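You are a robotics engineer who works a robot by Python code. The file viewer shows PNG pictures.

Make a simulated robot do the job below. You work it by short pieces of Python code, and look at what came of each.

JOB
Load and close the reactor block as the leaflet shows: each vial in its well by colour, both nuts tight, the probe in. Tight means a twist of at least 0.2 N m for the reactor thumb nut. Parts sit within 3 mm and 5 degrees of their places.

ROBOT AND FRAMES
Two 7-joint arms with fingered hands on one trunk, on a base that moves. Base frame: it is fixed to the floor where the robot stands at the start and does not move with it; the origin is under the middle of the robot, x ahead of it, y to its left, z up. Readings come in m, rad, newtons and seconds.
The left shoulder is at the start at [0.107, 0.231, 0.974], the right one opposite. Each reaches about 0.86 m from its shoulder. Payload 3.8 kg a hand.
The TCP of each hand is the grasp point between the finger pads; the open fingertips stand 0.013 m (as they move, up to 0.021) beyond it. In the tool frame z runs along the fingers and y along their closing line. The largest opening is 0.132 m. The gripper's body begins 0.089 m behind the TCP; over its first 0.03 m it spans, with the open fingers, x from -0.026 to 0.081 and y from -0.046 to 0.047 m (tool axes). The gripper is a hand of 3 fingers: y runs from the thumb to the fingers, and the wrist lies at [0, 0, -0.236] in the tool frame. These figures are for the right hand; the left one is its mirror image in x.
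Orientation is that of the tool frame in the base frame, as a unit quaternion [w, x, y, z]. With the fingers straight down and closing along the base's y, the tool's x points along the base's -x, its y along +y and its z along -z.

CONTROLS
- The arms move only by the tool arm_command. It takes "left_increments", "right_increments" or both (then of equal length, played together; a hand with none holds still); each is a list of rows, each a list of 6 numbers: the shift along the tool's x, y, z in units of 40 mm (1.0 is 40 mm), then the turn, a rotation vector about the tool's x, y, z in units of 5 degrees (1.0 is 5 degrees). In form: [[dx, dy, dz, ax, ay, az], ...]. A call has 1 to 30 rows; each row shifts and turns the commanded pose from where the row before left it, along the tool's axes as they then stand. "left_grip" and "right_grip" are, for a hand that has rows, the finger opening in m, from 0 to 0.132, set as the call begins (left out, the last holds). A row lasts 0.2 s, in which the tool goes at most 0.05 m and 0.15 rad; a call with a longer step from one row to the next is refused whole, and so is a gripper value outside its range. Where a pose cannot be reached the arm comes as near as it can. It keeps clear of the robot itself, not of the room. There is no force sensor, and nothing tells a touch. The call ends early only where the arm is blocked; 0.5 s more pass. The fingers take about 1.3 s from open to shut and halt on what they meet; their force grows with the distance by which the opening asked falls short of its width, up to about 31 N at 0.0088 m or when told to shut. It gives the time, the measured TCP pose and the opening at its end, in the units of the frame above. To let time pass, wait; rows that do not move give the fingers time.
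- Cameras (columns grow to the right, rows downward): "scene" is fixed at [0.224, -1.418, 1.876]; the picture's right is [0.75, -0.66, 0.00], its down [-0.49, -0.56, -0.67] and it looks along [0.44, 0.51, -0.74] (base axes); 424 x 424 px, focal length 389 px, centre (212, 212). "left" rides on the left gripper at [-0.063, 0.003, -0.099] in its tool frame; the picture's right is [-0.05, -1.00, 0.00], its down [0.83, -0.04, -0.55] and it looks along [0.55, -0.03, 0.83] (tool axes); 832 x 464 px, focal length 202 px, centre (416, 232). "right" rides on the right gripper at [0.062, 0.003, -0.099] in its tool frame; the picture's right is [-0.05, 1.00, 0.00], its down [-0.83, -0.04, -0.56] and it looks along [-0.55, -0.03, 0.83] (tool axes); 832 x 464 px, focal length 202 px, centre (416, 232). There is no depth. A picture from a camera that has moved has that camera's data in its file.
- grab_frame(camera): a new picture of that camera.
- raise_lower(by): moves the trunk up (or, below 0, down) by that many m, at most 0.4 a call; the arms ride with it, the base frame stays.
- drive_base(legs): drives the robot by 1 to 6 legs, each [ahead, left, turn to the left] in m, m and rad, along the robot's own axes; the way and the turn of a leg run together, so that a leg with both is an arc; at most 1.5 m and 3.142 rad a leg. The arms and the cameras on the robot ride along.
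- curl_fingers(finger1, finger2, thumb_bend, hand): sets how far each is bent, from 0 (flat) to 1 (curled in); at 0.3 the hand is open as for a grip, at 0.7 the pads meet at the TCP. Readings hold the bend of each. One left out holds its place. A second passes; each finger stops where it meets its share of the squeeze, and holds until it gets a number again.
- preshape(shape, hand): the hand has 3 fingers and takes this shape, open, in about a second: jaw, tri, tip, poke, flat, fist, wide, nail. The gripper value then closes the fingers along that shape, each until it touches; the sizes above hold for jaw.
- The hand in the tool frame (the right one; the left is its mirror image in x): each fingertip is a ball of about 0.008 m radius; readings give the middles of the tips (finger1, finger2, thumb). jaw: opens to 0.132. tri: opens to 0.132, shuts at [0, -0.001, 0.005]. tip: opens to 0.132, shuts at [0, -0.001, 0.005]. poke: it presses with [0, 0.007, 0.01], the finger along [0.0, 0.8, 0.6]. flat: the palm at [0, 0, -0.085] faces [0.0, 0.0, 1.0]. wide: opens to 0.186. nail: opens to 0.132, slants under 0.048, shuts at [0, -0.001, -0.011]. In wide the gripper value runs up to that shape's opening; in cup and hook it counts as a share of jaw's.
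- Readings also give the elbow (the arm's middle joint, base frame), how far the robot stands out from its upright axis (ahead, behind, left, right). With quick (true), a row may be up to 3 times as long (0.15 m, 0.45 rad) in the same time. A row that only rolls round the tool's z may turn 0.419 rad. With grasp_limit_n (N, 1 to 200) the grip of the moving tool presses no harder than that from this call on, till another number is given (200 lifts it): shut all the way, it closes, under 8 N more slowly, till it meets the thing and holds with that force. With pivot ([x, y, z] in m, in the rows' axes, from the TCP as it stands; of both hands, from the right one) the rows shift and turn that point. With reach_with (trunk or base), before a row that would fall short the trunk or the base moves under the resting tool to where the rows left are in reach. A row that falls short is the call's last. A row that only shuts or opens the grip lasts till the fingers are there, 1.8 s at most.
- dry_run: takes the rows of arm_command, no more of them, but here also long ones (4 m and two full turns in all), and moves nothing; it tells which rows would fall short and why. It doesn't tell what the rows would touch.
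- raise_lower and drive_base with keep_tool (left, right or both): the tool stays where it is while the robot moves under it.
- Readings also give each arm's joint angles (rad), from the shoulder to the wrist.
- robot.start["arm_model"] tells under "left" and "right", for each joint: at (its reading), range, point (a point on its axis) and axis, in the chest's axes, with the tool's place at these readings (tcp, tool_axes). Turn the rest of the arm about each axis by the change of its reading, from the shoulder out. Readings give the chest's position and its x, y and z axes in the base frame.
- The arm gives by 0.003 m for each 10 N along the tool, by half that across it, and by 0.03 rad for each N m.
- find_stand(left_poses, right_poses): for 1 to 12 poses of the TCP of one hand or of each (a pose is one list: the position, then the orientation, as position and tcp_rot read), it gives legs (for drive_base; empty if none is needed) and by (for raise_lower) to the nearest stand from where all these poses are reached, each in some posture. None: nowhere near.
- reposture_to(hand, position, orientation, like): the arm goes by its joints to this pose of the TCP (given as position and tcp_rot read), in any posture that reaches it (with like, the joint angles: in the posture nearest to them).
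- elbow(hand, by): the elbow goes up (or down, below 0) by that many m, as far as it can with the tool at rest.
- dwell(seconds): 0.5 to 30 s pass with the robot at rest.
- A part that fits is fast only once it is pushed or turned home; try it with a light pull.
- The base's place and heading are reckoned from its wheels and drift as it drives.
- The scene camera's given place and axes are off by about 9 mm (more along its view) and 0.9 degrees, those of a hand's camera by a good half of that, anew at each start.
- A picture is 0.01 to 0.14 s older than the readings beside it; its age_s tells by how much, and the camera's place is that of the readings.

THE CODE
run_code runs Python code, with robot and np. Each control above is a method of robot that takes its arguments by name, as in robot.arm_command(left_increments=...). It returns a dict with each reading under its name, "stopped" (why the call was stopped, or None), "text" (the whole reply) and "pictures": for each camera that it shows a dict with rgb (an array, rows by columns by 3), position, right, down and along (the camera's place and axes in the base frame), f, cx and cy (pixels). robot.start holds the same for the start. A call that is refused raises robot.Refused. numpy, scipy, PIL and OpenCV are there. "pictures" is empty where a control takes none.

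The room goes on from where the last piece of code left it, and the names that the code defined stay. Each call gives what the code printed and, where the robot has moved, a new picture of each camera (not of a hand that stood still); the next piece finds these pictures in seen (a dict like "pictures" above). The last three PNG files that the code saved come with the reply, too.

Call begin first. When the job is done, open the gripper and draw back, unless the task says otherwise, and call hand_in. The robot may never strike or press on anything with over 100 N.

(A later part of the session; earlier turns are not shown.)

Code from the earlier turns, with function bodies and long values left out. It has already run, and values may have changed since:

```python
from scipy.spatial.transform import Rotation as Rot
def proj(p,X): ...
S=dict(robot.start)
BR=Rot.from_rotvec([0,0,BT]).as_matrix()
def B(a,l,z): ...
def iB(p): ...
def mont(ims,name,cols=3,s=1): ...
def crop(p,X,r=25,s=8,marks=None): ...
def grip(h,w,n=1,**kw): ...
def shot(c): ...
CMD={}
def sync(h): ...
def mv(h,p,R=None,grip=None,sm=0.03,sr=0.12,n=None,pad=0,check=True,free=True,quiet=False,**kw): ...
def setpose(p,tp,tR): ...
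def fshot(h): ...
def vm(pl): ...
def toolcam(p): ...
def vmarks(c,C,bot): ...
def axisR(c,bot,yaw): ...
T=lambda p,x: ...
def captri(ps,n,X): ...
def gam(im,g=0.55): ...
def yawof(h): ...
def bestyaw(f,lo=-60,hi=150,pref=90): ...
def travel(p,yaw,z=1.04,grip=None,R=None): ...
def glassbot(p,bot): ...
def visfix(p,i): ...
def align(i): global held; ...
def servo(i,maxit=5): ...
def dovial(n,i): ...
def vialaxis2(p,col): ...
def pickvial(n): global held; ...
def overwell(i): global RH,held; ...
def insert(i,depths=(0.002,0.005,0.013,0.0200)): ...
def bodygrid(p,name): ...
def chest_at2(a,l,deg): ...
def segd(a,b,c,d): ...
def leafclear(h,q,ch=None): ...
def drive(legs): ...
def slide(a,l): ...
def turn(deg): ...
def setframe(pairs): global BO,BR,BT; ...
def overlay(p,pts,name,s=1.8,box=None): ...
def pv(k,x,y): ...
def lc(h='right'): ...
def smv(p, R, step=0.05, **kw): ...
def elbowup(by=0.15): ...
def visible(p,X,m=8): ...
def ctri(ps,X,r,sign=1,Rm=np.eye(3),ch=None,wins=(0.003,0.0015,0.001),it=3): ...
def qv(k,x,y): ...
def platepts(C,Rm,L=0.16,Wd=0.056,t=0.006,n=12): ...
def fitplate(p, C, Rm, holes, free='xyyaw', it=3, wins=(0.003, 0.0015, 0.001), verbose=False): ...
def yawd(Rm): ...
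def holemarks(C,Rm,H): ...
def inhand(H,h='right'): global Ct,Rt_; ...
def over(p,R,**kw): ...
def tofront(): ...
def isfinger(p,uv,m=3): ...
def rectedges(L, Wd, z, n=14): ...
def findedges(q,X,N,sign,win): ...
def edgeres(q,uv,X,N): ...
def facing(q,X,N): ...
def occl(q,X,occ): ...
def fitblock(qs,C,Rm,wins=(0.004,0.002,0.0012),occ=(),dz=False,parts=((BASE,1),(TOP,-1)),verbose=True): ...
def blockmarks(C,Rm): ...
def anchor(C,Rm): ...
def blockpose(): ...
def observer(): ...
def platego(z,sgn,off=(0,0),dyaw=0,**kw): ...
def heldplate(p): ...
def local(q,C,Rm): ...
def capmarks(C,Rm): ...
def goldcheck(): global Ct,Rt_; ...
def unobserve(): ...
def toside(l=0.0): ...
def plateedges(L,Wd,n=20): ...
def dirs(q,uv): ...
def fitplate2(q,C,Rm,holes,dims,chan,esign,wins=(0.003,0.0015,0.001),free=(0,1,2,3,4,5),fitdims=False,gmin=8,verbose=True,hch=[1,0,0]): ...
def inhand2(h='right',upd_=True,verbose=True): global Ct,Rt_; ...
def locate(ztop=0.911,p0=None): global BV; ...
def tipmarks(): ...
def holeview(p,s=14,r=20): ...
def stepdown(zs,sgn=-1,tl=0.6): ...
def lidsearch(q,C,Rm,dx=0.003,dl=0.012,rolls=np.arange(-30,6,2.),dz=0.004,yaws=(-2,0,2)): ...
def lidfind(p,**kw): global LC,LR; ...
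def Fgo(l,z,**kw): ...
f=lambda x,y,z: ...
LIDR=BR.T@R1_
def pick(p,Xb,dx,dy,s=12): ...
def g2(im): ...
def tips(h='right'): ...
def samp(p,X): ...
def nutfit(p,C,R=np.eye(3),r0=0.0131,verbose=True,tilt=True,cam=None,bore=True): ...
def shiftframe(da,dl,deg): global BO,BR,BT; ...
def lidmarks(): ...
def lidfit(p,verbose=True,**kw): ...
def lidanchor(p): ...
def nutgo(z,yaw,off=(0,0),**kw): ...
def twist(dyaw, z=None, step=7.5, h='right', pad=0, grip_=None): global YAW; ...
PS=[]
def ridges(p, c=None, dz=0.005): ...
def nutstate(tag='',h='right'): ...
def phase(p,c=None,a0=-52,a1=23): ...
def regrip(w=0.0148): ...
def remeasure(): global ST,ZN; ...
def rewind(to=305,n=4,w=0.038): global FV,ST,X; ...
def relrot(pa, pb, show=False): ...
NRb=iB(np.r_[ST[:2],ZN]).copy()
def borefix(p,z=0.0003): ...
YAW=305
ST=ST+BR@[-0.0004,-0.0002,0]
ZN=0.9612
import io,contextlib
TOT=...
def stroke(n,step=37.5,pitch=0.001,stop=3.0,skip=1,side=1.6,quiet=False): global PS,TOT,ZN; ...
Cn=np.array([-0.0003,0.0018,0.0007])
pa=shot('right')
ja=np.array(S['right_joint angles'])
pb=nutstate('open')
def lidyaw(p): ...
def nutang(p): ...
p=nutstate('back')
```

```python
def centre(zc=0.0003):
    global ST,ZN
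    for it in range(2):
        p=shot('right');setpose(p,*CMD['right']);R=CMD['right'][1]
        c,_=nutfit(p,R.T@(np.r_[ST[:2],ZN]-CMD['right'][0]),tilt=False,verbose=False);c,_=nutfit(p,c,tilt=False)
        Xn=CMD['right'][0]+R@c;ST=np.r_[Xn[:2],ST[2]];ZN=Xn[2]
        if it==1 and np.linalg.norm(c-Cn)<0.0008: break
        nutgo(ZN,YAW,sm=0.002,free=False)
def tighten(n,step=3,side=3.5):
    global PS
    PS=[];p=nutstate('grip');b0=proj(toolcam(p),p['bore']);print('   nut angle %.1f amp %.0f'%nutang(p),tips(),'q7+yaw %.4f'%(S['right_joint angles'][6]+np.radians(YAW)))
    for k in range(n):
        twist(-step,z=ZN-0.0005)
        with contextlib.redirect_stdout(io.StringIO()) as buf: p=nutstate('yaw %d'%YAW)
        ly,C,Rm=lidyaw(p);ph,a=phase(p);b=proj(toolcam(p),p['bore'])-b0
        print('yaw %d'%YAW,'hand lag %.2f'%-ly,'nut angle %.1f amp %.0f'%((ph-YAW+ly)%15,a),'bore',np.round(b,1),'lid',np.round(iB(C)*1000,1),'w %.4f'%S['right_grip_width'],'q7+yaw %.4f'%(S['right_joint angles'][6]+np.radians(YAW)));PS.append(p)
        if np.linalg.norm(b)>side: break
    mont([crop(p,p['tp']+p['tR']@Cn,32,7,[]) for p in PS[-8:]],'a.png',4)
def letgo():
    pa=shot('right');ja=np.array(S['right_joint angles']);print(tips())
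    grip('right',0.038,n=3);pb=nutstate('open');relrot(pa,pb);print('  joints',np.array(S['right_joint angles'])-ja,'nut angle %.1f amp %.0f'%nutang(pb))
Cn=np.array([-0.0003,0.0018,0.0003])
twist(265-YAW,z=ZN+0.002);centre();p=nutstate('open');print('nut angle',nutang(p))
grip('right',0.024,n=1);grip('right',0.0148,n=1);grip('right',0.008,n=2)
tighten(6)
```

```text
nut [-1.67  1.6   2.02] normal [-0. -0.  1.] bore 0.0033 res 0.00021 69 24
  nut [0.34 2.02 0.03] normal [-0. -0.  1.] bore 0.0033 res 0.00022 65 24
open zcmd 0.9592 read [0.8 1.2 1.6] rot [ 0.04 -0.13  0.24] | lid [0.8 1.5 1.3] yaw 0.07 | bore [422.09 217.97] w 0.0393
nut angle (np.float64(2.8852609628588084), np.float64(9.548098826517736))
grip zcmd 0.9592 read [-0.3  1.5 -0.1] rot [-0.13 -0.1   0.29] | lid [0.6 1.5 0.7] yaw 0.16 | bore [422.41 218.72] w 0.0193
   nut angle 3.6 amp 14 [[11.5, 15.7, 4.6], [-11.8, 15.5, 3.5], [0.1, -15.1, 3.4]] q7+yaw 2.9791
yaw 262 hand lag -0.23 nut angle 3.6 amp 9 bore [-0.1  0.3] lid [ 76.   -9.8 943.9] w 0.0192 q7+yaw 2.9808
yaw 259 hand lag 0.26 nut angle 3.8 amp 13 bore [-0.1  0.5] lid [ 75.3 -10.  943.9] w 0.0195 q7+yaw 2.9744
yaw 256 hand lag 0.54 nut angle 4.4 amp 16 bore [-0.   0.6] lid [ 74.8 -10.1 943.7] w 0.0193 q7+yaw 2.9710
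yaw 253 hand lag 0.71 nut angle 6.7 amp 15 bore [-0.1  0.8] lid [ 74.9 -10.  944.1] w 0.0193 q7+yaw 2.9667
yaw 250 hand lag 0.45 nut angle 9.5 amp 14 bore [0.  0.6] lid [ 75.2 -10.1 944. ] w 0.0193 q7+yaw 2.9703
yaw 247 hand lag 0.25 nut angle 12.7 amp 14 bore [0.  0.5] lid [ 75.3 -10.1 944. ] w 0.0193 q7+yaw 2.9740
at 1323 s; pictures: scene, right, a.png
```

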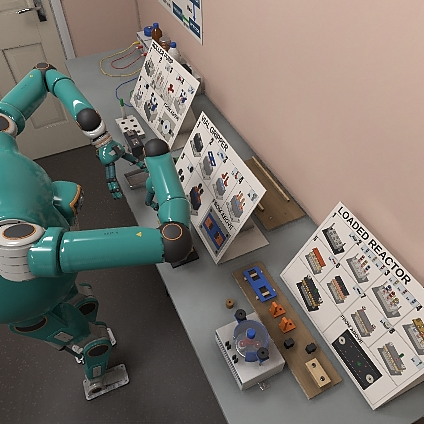

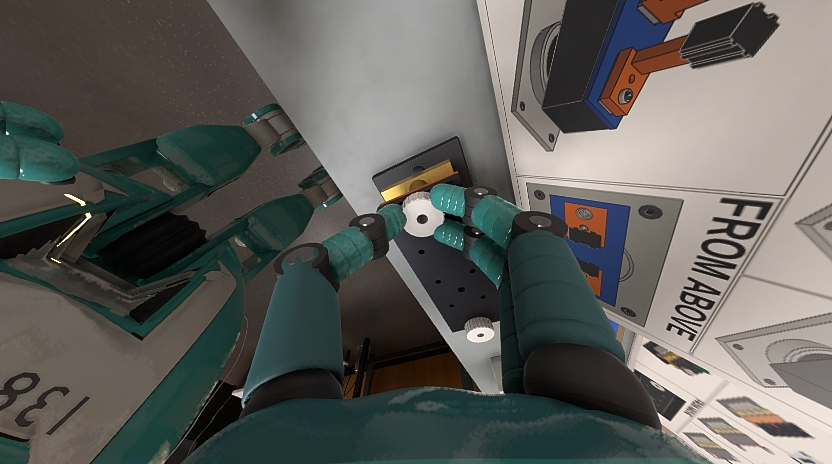

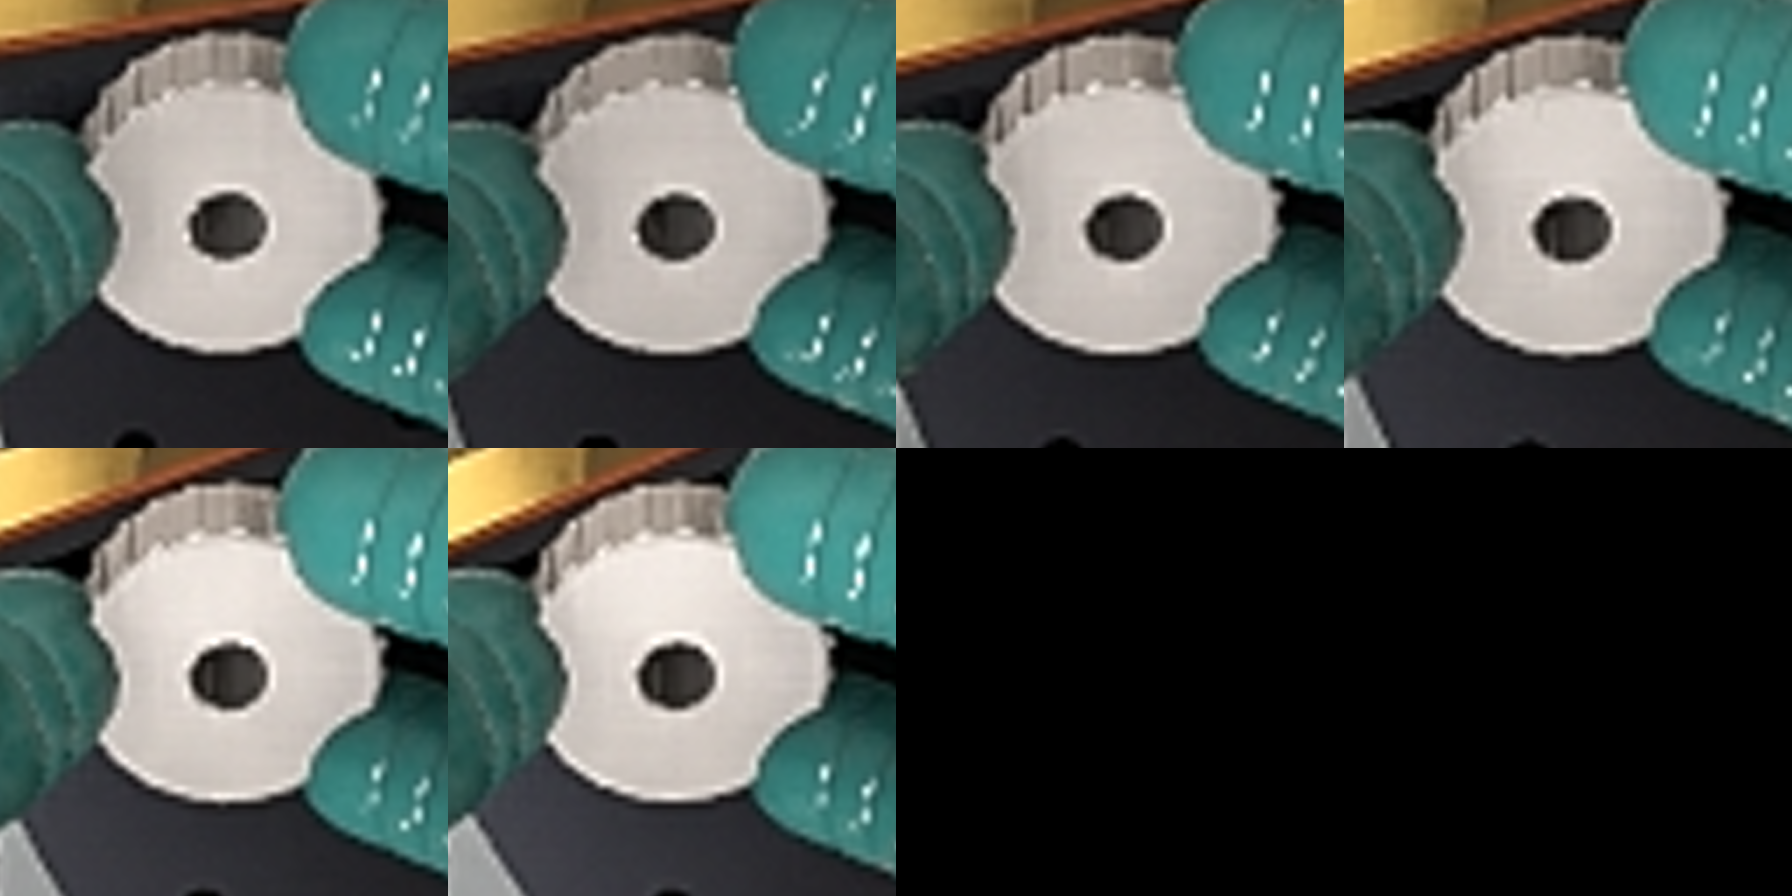

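```python
tighten(7)
letgo()
```

```text
grip zcmd 0.9590 read [0.4 0.8 0.1] rot [-0.3   0.04 -0.23] | lid [0.7 1.4 0.7] yaw -0.25 | bore [422.43 219.27] w 0.0193
   nut angle 12.8 amp 13 [[12.2, 15.4, 4.4], [-11.8, 15.5, 3.5], [0.1, -15.1, 3.4]] q7+yaw 2.9740
yaw 244 hand lag 0.82 nut angle 14.8 amp 12 bore [ 0.  -0.1] lid [ 74.5 -10.1 943.9] w 0.0193 q7+yaw 2.9666
yaw 241 hand lag 0.55 nut angle 2.7 amp 10 bore [ 0.1 -0.1] lid [ 74.9  -9.9 944.1] w 0.0193 q7+yaw 2.9702
yaw 238 hand lag 0.81 nut angle 5.0 amp 12 bore [ 0.1 -0.1] lid [ 74.8  -9.9 944.3] w 0.0193 q7+yaw 2.9669
yaw 235 hand lag 0.71 nut angle 7.7 amp 13 bore [ 0.1 -0.1] lid [ 74.8 -10.  944.3] w 0.0193 q7+yaw 2.9685
yaw 232 hand lag 0.55 nut angle 10.6 amp 12 bore [ 0.1 -0. ] lid [ 75.1  -9.8 944.4] w 0.0193 q7+yaw 2.9702
yaw 229 hand lag 0.41 nut angle 13.2 amp 13 bore [ 0.1 -0. ] lid [ 74.7 -10.4 943.7] w 0.0193 q7+yaw 2.9718
yaw 226 hand lag 0.52 nut angle 1.4 amp 11 bore [0.1 0. ] lid [ 74.9 -10.1 944.1] w 0.0192 q7+yaw 2.9684
[[12.2, 15.4, 4.4], [-11.8, 15.5, 3.5], [0.1, -15.1, 3.4]]
open zcmd 0.9590 read [0.9 0.8 0. ] rot [-0.22  0.07  0.02] | lid [0.8 1.5 0.7] yaw 0.10 | bore [422.68 219.15] w 0.0382
  hand turned deg [-0.024  0.014  0.549] shift mm [ 0.01 -0.11 -0.15] n 239 res 0.09 -> twist 0.32 Nm
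  joints [0.    0.    0.    0.    0.001 0.    0.007] nut angle 0.4 amp 12
at 1328 s; pictures: scene, right, a.png
```

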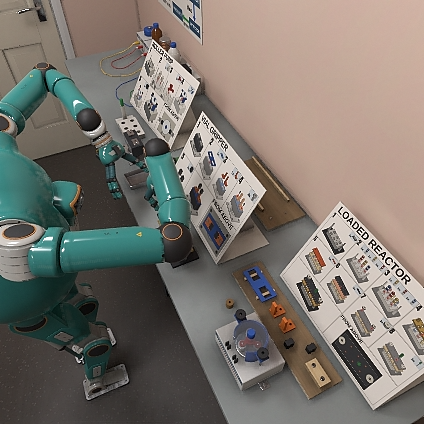

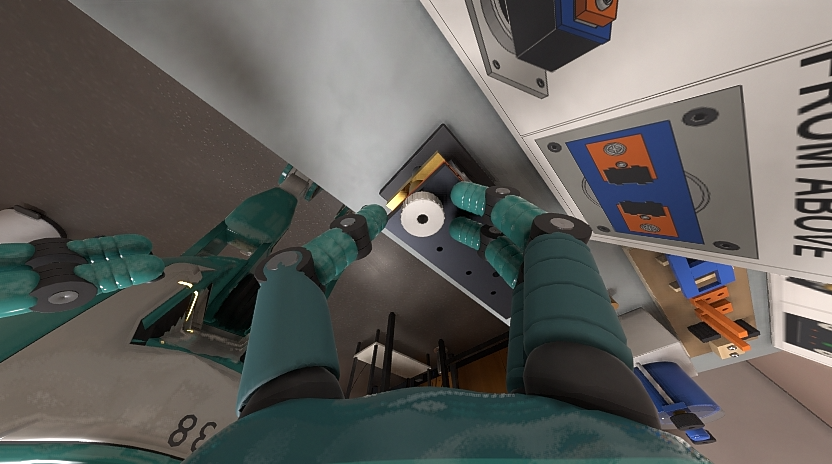

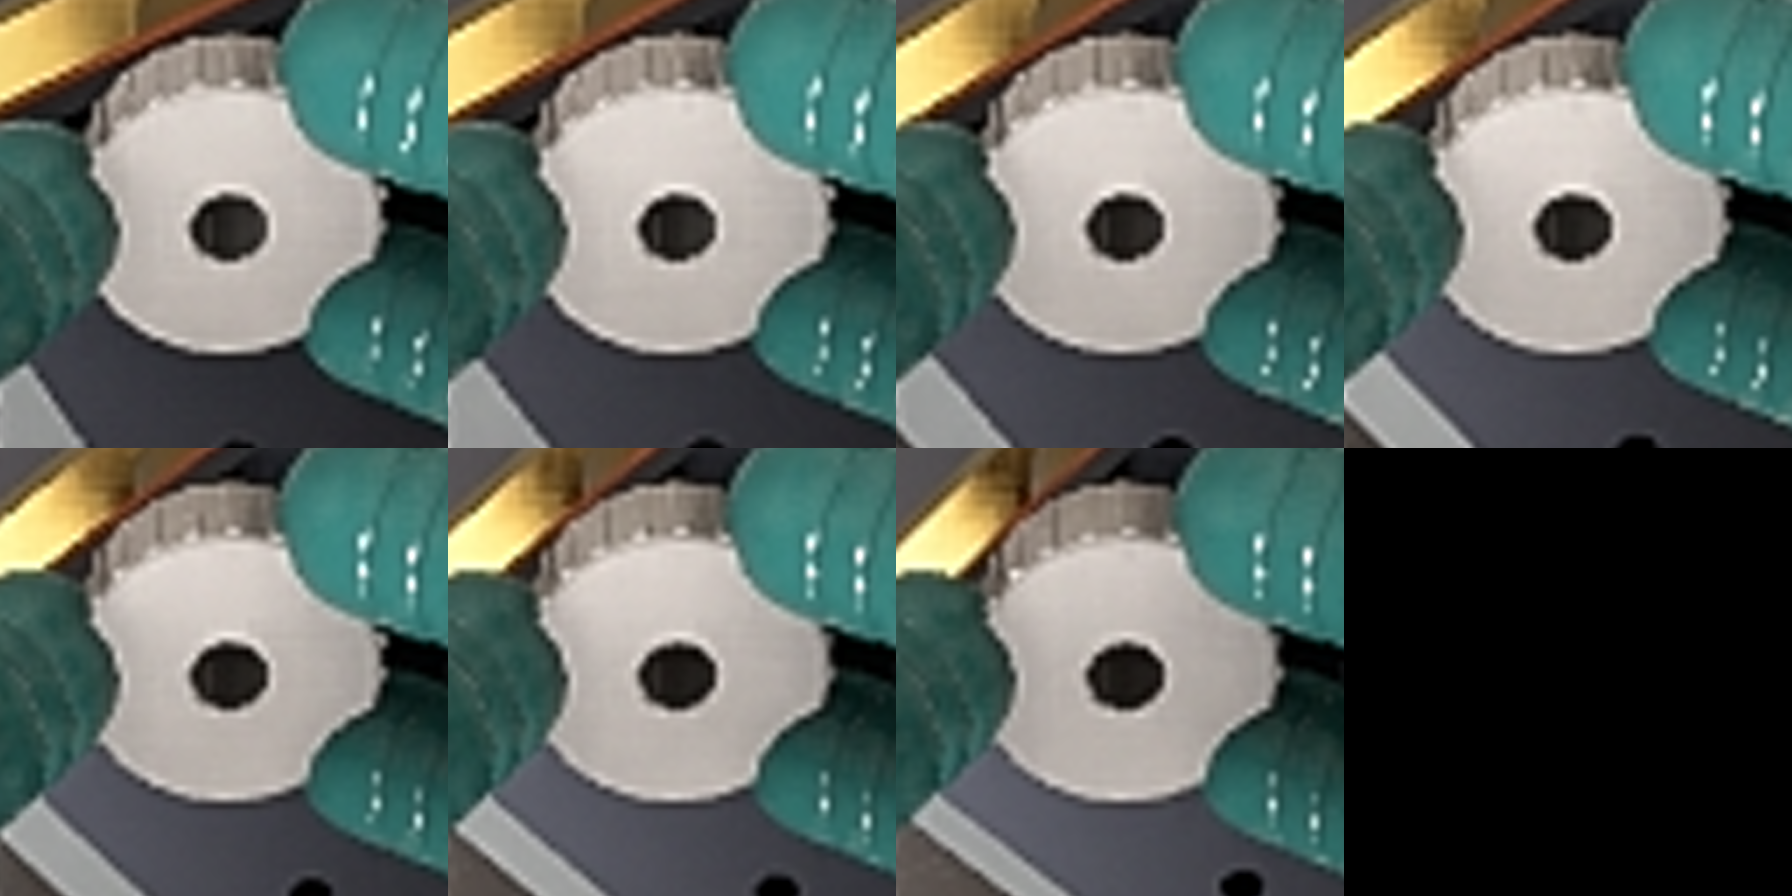

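```python
twist(285-YAW,z=ZN+0.002);centre()
grip('right',0.024,n=1);grip('right',0.0148,n=1);grip('right',0.008,n=2)
tighten(10,step=5)
letgo()
```

```text
nut [-0.69  1.17  1.96] normal [ 0. -0.  1.] bore 0.0033 res 0.00020 68 24
  nut [0.   1.57 0.63] normal [ 0. -0.  1.] bore 0.0033 res 0.00022 72 24
grip zcmd 0.9598 read [ 0.7  2.3 -0.5] rot [-0.19 -0.22  0.45] | lid [1.3 2.3 0.6] yaw 0.36 | bore [421.62 219.36] w 0.0191
   nut angle 0.3 amp 10 [[11.9, 14.9, 4.1], [-12.4, 16.9, 5.4], [-0.1, -17.4, 3.4]] q7+yaw 2.9842
yaw 280 hand lag -0.29 nut angle 14.9 amp 9 bore [0.1 0.4] lid [ 74.9 -10.7 943.6] w 0.0192 q7+yaw 2.9849
yaw 275 hand lag 0.28 nut angle 1.2 amp 10 bore [0.4 0.9] lid [ 74.5 -11.  943.7] w 0.0187 q7+yaw 2.9757
yaw 270 hand lag 0.34 nut angle 0.4 amp 9 bore [0.5 0.9] lid [ 74.4 -10.8 944.2] w 0.0186 q7+yaw 2.9724
yaw 265 hand lag 0.26 nut angle 0.8 amp 14 bore [0.7 1.2] lid [ 74.5 -11.5 943.5] w 0.0187 q7+yaw 2.9761
yaw 260 hand lag 0.35 nut angle 3.9 amp 9 bore [0.9 1.4] lid [ 74.2 -11.8 943.1] w 0.0188 q7+yaw 2.9739
yaw 255 hand lag 0.45 nut angle 8.0 amp 15 bore [0.9 1.5] lid [ 73.8 -11.7 943.4] w 0.0188 q7+yaw 2.9756
yaw 250 hand lag 0.46 nut angle 12.8 amp 18 bore [0.9 1.6] lid [ 73.8 -11.5 943.9] w 0.0189 q7+yaw 2.9703
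yaw 245 hand lag 0.47 nut angle 2.4 amp 18 bore [0.9 1.6] lid [ 73.6 -11.4 943.9] w 0.0189 q7+yaw 2.9701
yaw 240 hand lag 0.47 nut angle 7.2 amp 18 bore [1.1 1.5] lid [ 73.5 -11.5 943.9] w 0.0189 q7+yaw 2.9728
yaw 235 hand lag 0.43 nut angle 11.6 amp 17 bore [1.1 1.6] lid [ 73.2 -11.8 943. ] w 0.0189 q7+yaw 2.9685
[[12.2, 13.6, 4.1], [-11.6, 17.0, 4.5], [0.3, -16.3, 2.7]]
open zcmd 0.9590 read [-0.2  2.1 -0.1] rot [-0.2  -0.36  0.27] | lid [0.8 2.4 1.6] yaw 0.26 | bore [424.18 218.73] w 0.0371
  hand turned deg [ 0.284 -0.121  0.757] shift mm [-1.42 -0.84 -0.04] n 271 res 0.18 -> twist 0.44 Nm
  joints [-0.001  0.002  0.002  0.001  0.004  0.     0.012] nut angle 10.8 amp 13
at 1340 s; pictures: scene, right, a.png
```

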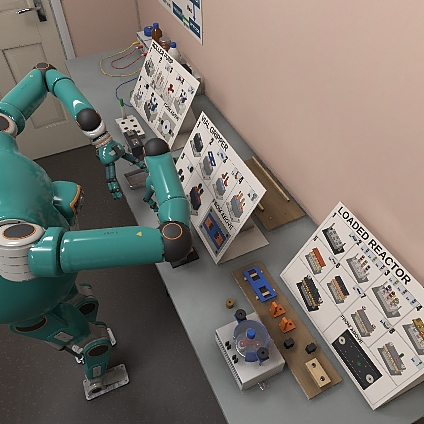

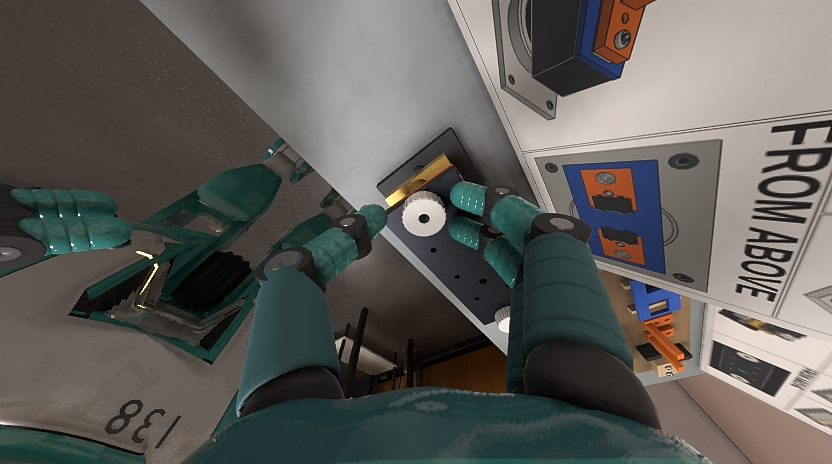

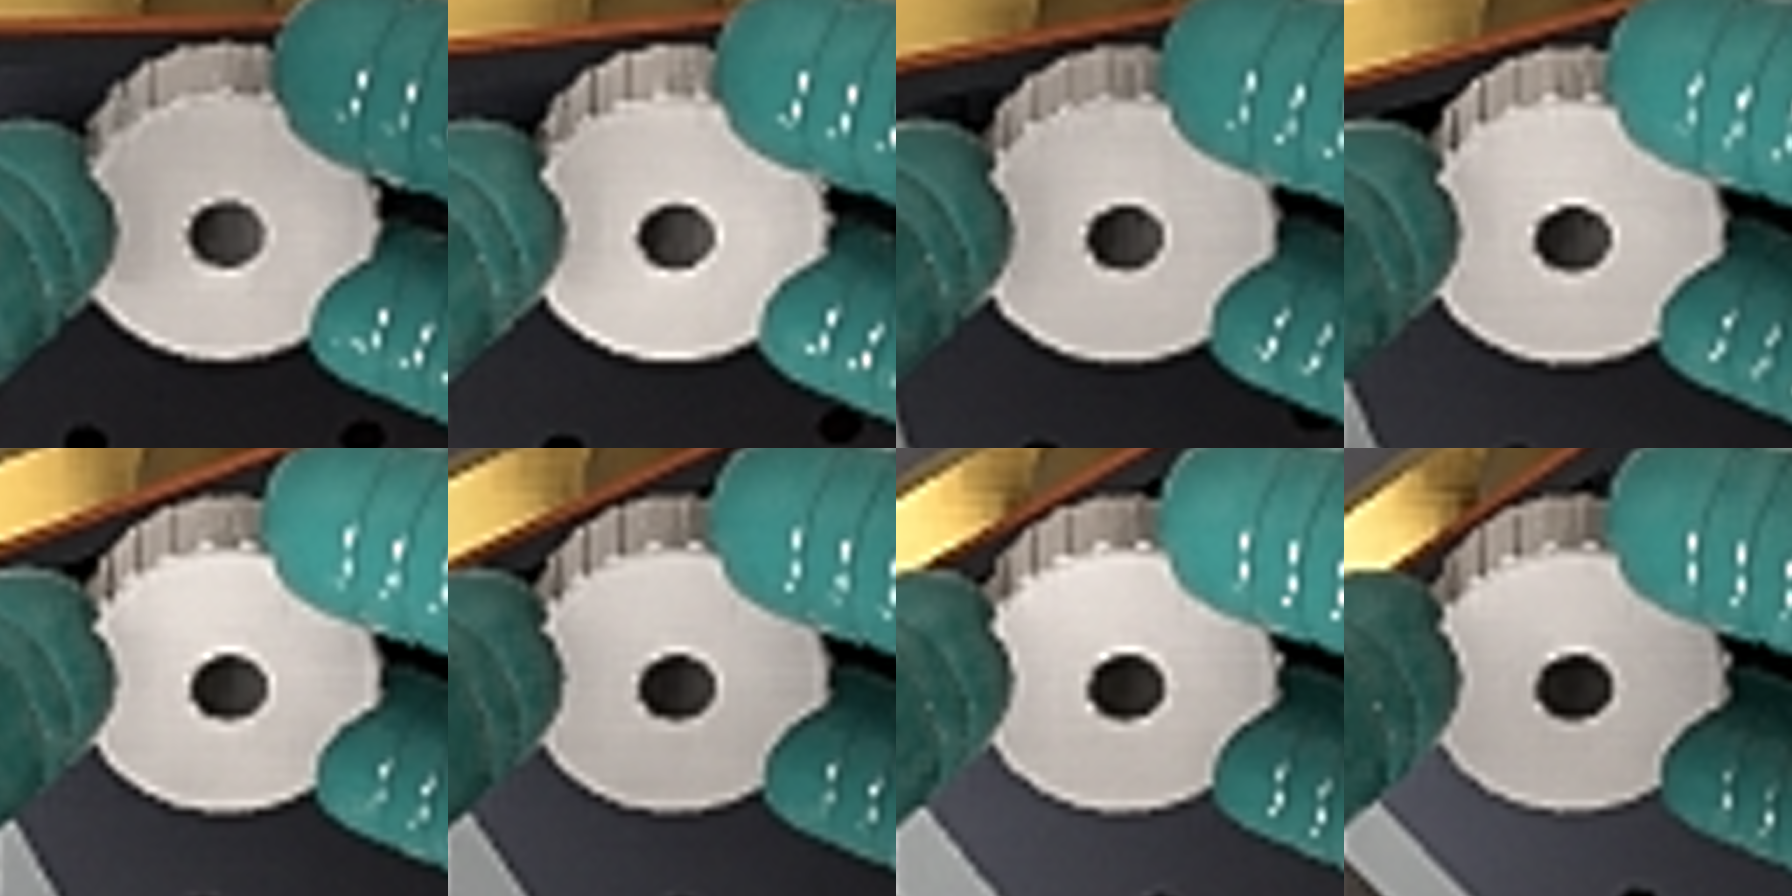

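```python
NLb=iB(np.r_[ST[:2],ZN]).copy()
mv('right',CMD['right'][0]+[0,0,0.03],sm=0.01);sync('right')
ST=B(NRb[0],NRb[1],0.9519);ZN=NRb[2];YAW=285
nutgo(ZN+0.03,YAW,sm=0.02);pr=fshot('right');lidanchor(pr);ST=B(NRb[0],NRb[1],0.9519)
nutgo(ZN+0.008,YAW,sm=0.008);nutgo(ZN+0.002,YAW,sm=0.003);centre();p=nutstate('open');print('nut angle',nutang(p))
grip('right',0.024,n=1);grip('right',0.0148,n=1);grip('right',0.008,n=2)
tighten(9,step=5)
letgo()
```

```text
holes 6 edges 62 res 0.00012 
  lid [ 0.0756 -0.0087  0.9444] [-0.2235  0.1141 -0.1537]
frame shift [-0.0006  0.0001  0.    ] deg -0.15 res 1.7462942569768103e-07
  nut [-0.15  1.94  0.71] normal [ 0. -0.  1.] bore 0.0034 res 0.00022 69 24
  nut [-0.42  2.04  0.64] normal [ 0. -0.  1.] bore 0.0033 res 0.00026 69 24
open zcmd 0.9596 read [ 0.1 -0.  -0.3] rot [ 0.11 -0.12  0.21] | lid [ 0.6 -0.2 -0.4] yaw 0.29 | bore [422.23 218.72] w 0.0371
nut angle (np.float64(1.8182208404758171), np.float64(20.107842915386463))
grip zcmd 0.9596 read [ 0.2 -0.2 -0.7] rot [ 0.04 -0.16  0.36] | lid [ 0.6 -0.3 -0.7] yaw 0.51 | bore [422.16 218.9 ] w 0.0194
   nut angle 1.4 amp 18 [[11.3, 15.7, 3.9], [-12.1, 15.0, 3.2], [0.0, -16.3, 3.6]] q7+yaw 2.7432
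yaw 280 hand lag -0.17 nut angle 2.1 amp 20 bore [-0.1  0.2] lid [ 75.6  -8.5 944.7] w 0.0190 q7+yaw 2.7379
yaw 275 hand lag 0.01 nut angle 2.7 amp 18 bore [-0.2  0.3] lid [ 75.7  -8.5 945.3] w 0.0190 q7+yaw 2.7367
yaw 270 hand lag 0.38 nut angle 7.0 amp 21 bore [-0.2  0.5] lid [ 76.2  -8.7 944.7] w 0.0188 q7+yaw 2.7354
yaw 265 hand lag 0.42 nut angle 11.6 amp 19 bore [-0.2  0.6] lid [ 76.3  -8.8 944.7] w 0.0188 q7+yaw 2.7301
yaw 260 hand lag 0.16 nut angle 1.4 amp 18 bore [-0.2  0.6] lid [ 75.9  -8.6 944.9] w 0.0188 q7+yaw 2.7369
yaw 255 hand lag 0.21 nut angle 6.4 amp 20 bore [-0.2  0.7] lid [ 75.9  -8.8 944.9] w 0.0188 q7+yaw 2.7386
yaw 250 hand lag 0.11 nut angle 9.5 amp 24 bore [-0.2  0.8] lid [ 75.8  -8.9 945. ] w 0.0187 q7+yaw 2.7403
yaw 245 hand lag 0.46 nut angle 13.6 amp 28 bore [-0.2  0.8] lid [ 76.2  -8.9 945. ] w 0.0187 q7+yaw 2.7331
yaw 240 hand lag 0.49 nut angle 3.8 amp 27 bore [0.  0.9] lid [ 76.5  -8.9 945.4] w 0.0187 q7+yaw 2.7348
[[12.1, 14.4, 3.9], [-12.0, 16.1, 5.1], [0.0, -16.3, 3.6]]
open zcmd 0.9588 read [-0.8 -1.4 -0.7] rot [-0.18  0.11  0.04] | lid [-0.1 -0.7 -0.5] yaw -0.08 | bore [422.19 218.15] w 0.0387
  hand turned deg [ 0.127 -0.051  0.46 ] shift mm [-1.06  0.05  0.06] n 336 res 0.21 -> twist 0.27 Nm
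  joints [-0.002  0.004  0.002  0.     0.003  0.     0.005] nut angle 3.5 amp 28
at 1354 s; pictures: scene, right, a.png
```

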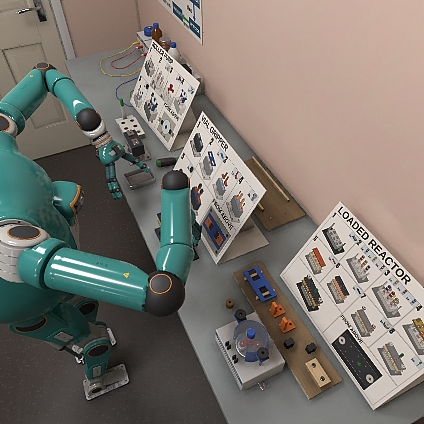

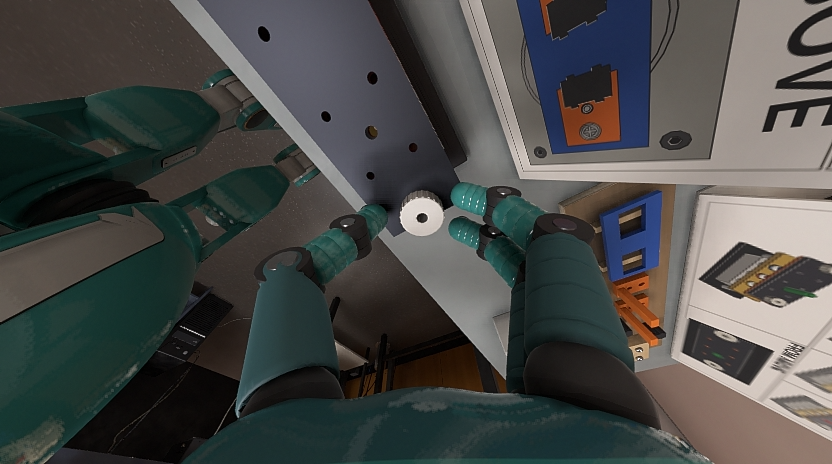

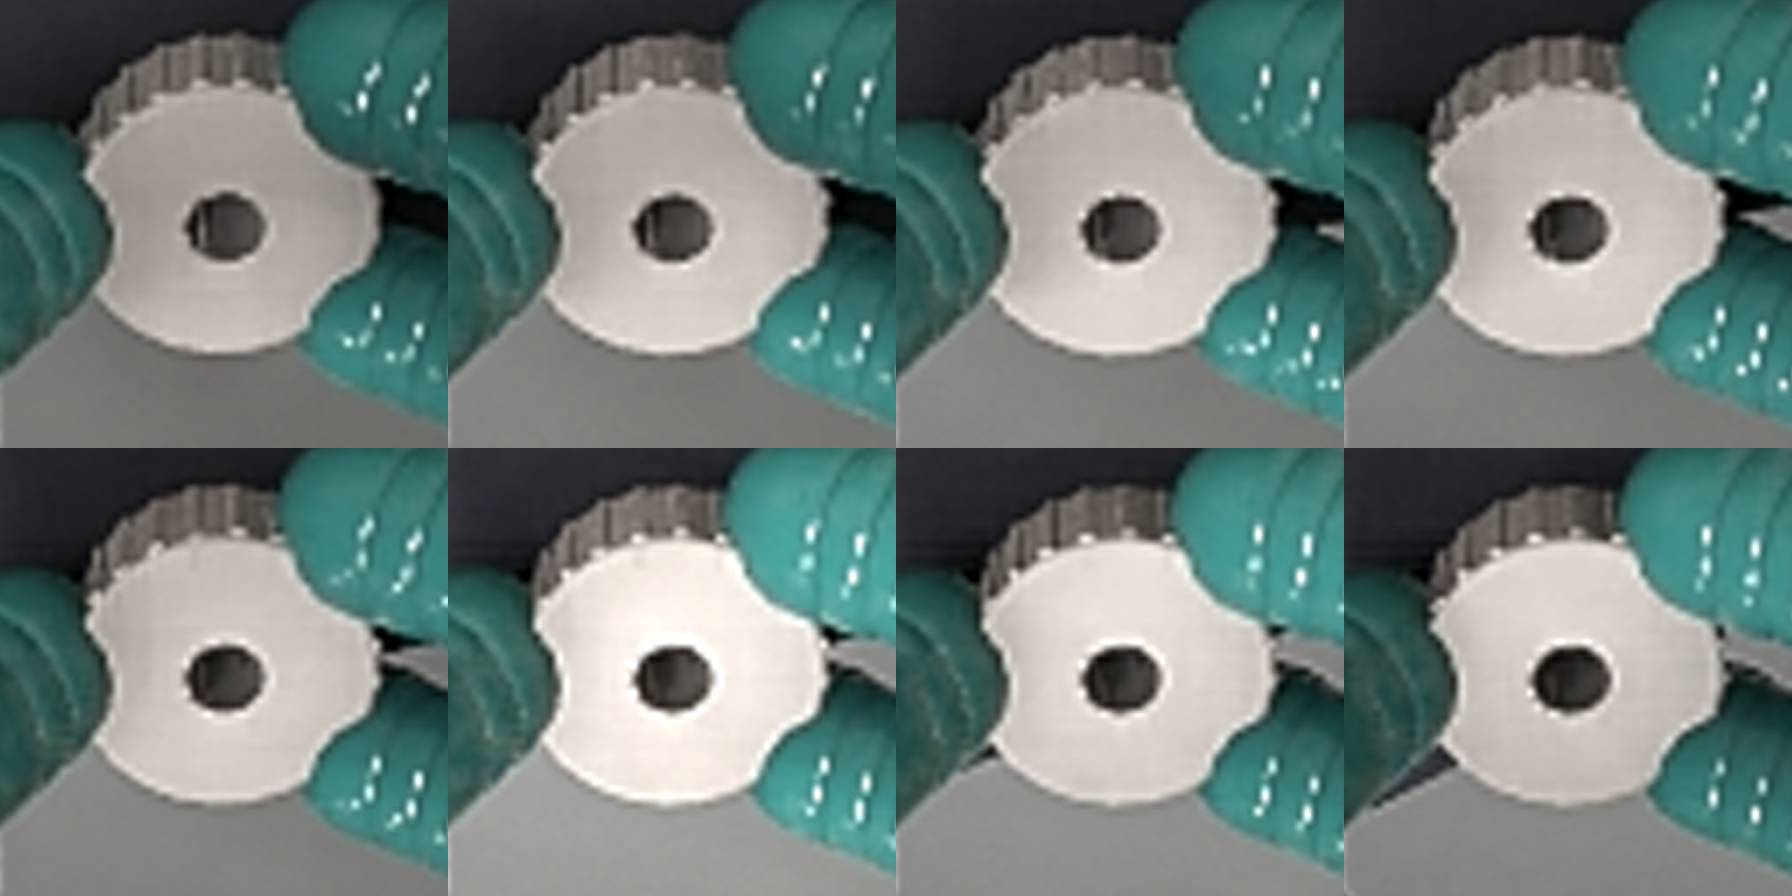

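```python
twist(290-YAW,z=ZN+0.002);centre()
grip('right',0.024,n=1);grip('right',0.0148,n=1);grip('right',0.008,n=2)
tighten(12,step=5)
letgo()
```

```text
nut [-1.25  1.96  2.59] normal [ 0. -0.  1.] bore 0.0033 res 0.00025 72 24
  nut [-0.31  1.03  1.6 ] normal [ 0. -0.  1.] bore 0.0033 res 0.00027 69 24
grip zcmd 0.9577 read [-0.9  1.2 -0. ] rot [-0.27  0.13  0.22] | lid [0.  0.9 0.4] yaw 0.35 | bore [423.29 220.39] w 0.0157
   nut angle 3.1 amp 21 [[11.7, 13.9, 3.8], [-12.2, 15.7, 4.2], [0.3, -13.8, 2.4]] q7+yaw 2.7405
yaw 285 hand lag -0.23 nut angle 3.0 amp 19 bore [ 0.1 -0.2] lid [ 75.9  -9.4 944. ] w 0.0158 q7+yaw 2.7432
yaw 280 hand lag 0.02 nut angle 3.7 amp 21 bore [-0.  -0.1] lid [ 76.2  -9.6 944. ] w 0.0156 q7+yaw 2.7379
yaw 275 hand lag -0.17 nut angle 4.3 amp 17 bore [0.4 0.2] lid [ 76.2  -9.9 944.6] w 0.0144 q7+yaw 2.7407
yaw 270 hand lag 0.17 nut angle 4.6 amp 18 bore [ 0.4 -0.3] lid [ 76.5  -9.7 944.1] w 0.0145 q7+yaw 2.7384
yaw 265 hand lag 0.53 nut angle 5.1 amp 21 bore [ 0.6 -0.6] lid [ 77.3  -9.4 944.2] w 0.0141 q7+yaw 2.7301
yaw 260 hand lag 0.07 nut angle 5.2 amp 19 bore [0.3 1.2] lid [ 76.5 -10.8 944.6] w 0.0137 q7+yaw 2.7399
yaw 255 hand lag 0.06 nut angle 4.8 amp 15 bore [0.4 2. ] lid [ 76.2 -11.3 944.8] w 0.0134 q7+yaw 2.7416
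yaw 250 hand lag 0.38 nut angle 6.3 amp 14 bore [-0.3  1.6] lid [ 76.6  -7.2 944.4] w 0.0127 q7+yaw 2.7353
yaw 245 hand lag -0.07 nut angle 5.1 amp 15 bore [0.6 1.9] lid [ 75.8 -11.4 944.4] w 0.0132 q7+yaw 2.7401
yaw 240 hand lag 0.09 nut angle 7.4 amp 12 bore [1. 2.] lid [ 76.6  -8.1 944.8] w 0.0124 q7+yaw 2.7388
yaw 235 hand lag 0.11 nut angle 13.2 amp 6 bore [-1.5 -0.4] lid [ 76.7  -8.9 945.4] w 0.0100 q7+yaw 2.7435
yaw 230 hand lag 0.26 nut angle 10.1 amp 15 bore [0.4 2.1] lid [ 76.3  -8.3 945.2] w 0.0115 q7+yaw 2.7403
[[12.2, 7.0, 3.3], [-11.8, 15.6, 4.1], [0.2, -12.9, 4.4]]
open zcmd 0.9572 read [-1.   0.3  0.4] rot [-0.15  0.22  0.2 ] | lid [-0.3  0.2  0.3] yaw 0.08 | bore [422.12 218.22] w 0.0385
  hand turned deg [-0.115 -0.357  0.23 ] shift mm [-3.18  1.05  0.41] n 251 res 0.26 -> twist 0.13 Nm
  joints [-0.002  0.005 -0.002  0.005 -0.002  0.002  0.002] nut angle 10.6 amp 29
at 1370 s; pictures: scene, right, a.png
```

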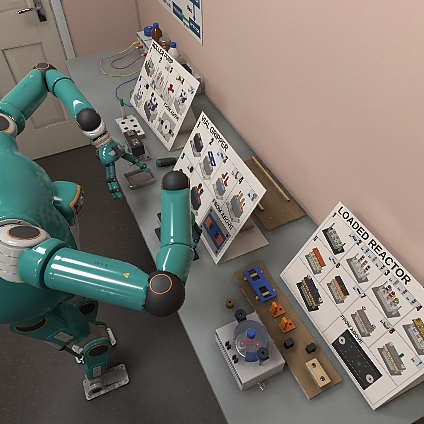

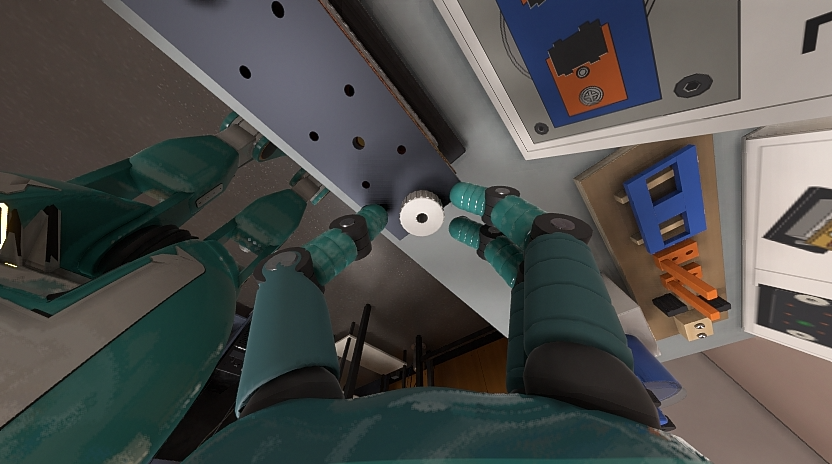

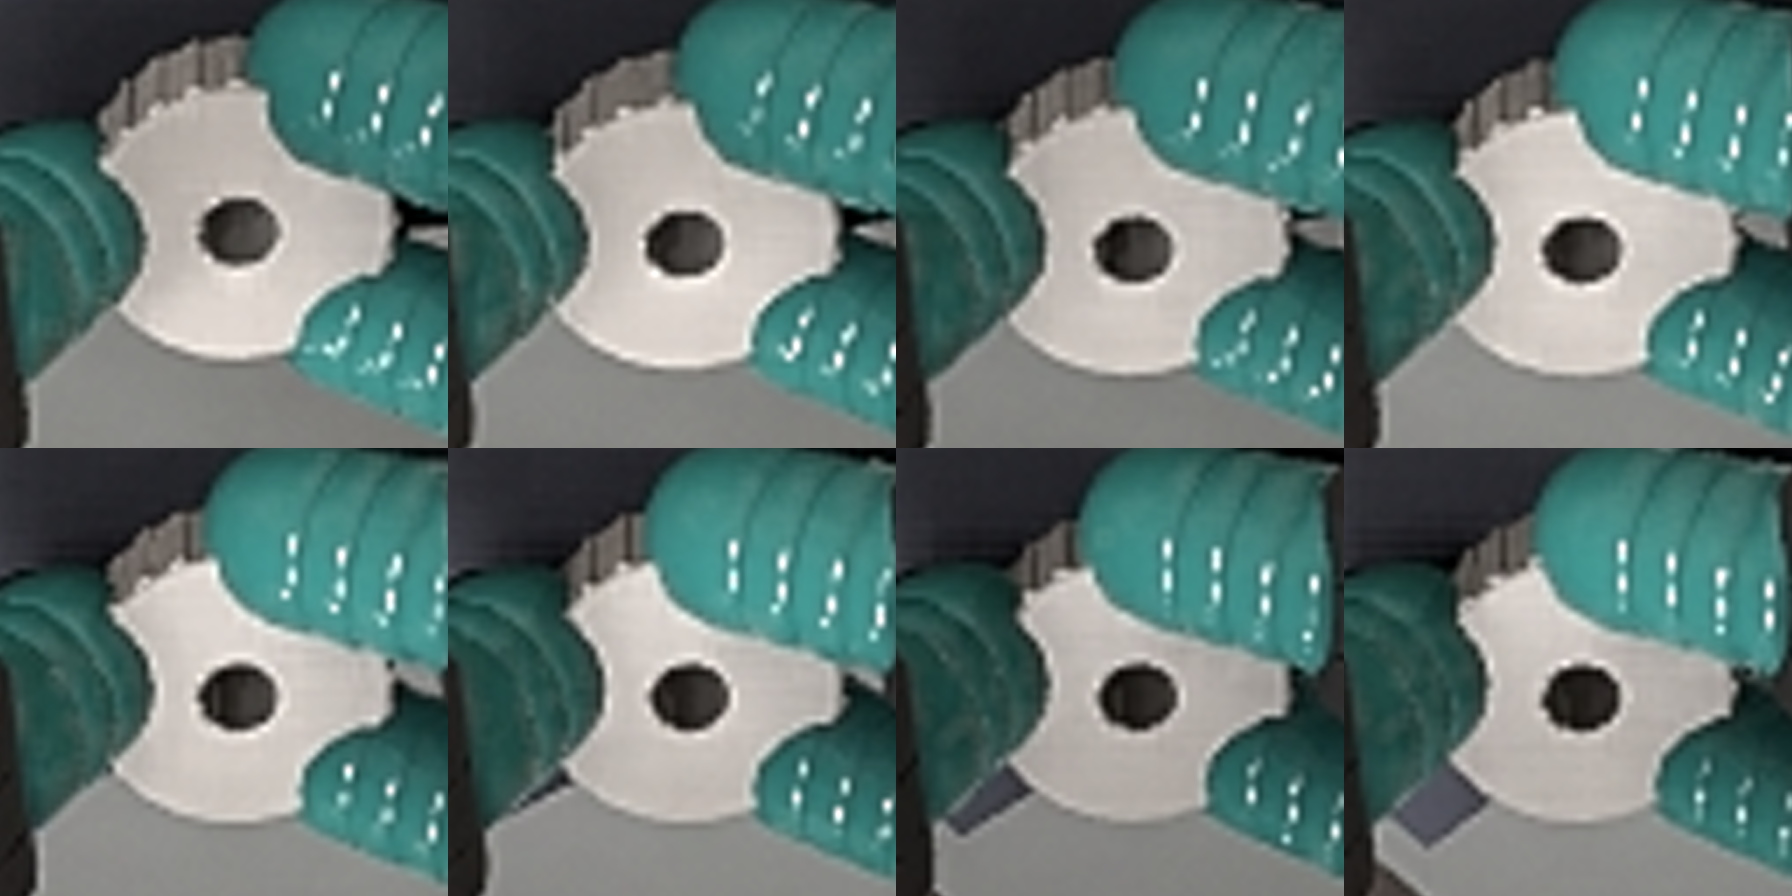

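```python
def centre(tol=0.0006):
    global ST,ZN
    for it in range(5):
        p=shot('right');setpose(p,*CMD['right']);R=CMD['right'][1]
        c,_=nutfit(p,R.T@(np.r_[ST[:2],ZN]-CMD['right'][0]),tilt=False,verbose=False);c,_=nutfit(p,c,tilt=False)
        Xn=CMD['right'][0]+R@c;ST=np.r_[Xn[:2],ST[2]];ZN=Xn[2]
        if np.abs(c-Cn).max()<tol: ST=np.r_[(CMD['right'][0]+R@Cn)[:2],ST[2]];ZN=(CMD['right'][0]+R@Cn)[2];return True
        nutgo(ZN+0.003,YAW,sm=0.003,free=False);nutgo(ZN,YAW,sm=0.002,free=False)
    return False
Cn=np.array([0.0,0.0018,0.0004])
twist(280-YAW,z=ZN+0.002)
if centre():
    p=nutstate('open');print('nut angle',nutang(p))
    grip('right',0.024,n=1);grip('right',0.0148,n=1);grip('right',0.008,n=2)
    tighten(9,step=5,side=2.0)
    letgo()
```

```text
nut [-0.26  2.47  1.67] normal [ 0. -0.  1.] bore 0.0033 res 0.00023 66 24
  nut [-0.01  2.37  0.77] normal [ 0. -0.  1.] bore 0.0033 res 0.00024 65 24
open zcmd 0.9585 read [-1.5  0.6  1. ] rot [-0.26  0.26  0.47] | lid [-0.5  0.9  1.3] yaw 0.53 | bore [422.83 217.87] w 0.0385
nut angle (np.float64(9.884618746444517), np.float64(19.506368099457326))
grip zcmd 0.9585 read [-1.6  0.4  0.1] rot [-0.25  0.22  0.6 ] | lid [-0.3  0.8  0.8] yaw 0.58 | bore [422.59 218.45] w 0.0192
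   nut angle 10.6 amp 17 [[11.6, 16.1, 4.3], [-12.4, 15.1, 4.1], [0.3, -15.9, 2.7]] q7+yaw 2.7449
yaw 275 hand lag -0.20 nut angle 10.4 amp 18 bore [-0.1  0.3] lid [ 76.1  -9.6 944.5] w 0.0191 q7+yaw 2.7437
yaw 270 hand lag 0.28 nut angle 11.1 amp 17 bore [-0.3  0.4] lid [ 76.8  -9.7 943.8] w 0.0191 q7+yaw 2.7334
yaw 265 hand lag 0.59 nut angle 13.3 amp 17 bore [-0.1  0.8] lid [ 77.1 -10.3 943.7] w 0.0191 q7+yaw 2.7311
yaw 260 hand lag 0.44 nut angle 2.7 amp 22 bore [-0.1  0.9] lid [ 76.9 -10.  944.3] w 0.0191 q7+yaw 2.7349
yaw 255 hand lag 0.42 nut angle 7.8 amp 24 bore [-0.2  1. ] lid [ 76.8 -10.5 944. ] w 0.0191 q7+yaw 2.7336
yaw 250 hand lag 0.47 nut angle 12.1 amp 26 bore [-0.   0.8] lid [ 76.9 -10.2 943.9] w 0.0190 q7+yaw 2.7363
yaw 245 hand lag 0.66 nut angle 1.3 amp 23 bore [0. 1.] lid [ 77.1 -10.5 943.8] w 0.0190 q7+yaw 2.7301
yaw 240 hand lag 0.71 nut angle 5.8 amp 24 bore [0.  0.9] lid [ 77.3 -10.4 944.2] w 0.0190 q7+yaw 2.7298
yaw 235 hand lag 0.83 nut angle 10.4 amp 30 bore [0.  0.8] lid [ 77.3 -10.4 944. ] w 0.0190 q7+yaw 2.7295
[[11.7, 15.0, 4.5], [-12.2, 16.5, 3.7], [0.3, -15.9, 2.7]]
open zcmd 0.9580 read [-1.   0.6  0.9] rot [-0.05  0.21 -0.04] | lid [-0.3  0.7  0.8] yaw -0.10 | bore [421.9  217.88] w 0.0402
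  hand turned deg [ 0.047 -0.123  0.717] shift mm [-0.9   0.43 -0.04] n 334 res 0.17 -> twist 0.42 Nm
  joints [ 0.     0.001  0.    -0.001  0.001  0.002  0.009] nut angle 9.0 amp 28
at 1382 s; pictures: scene, right, a.png
```

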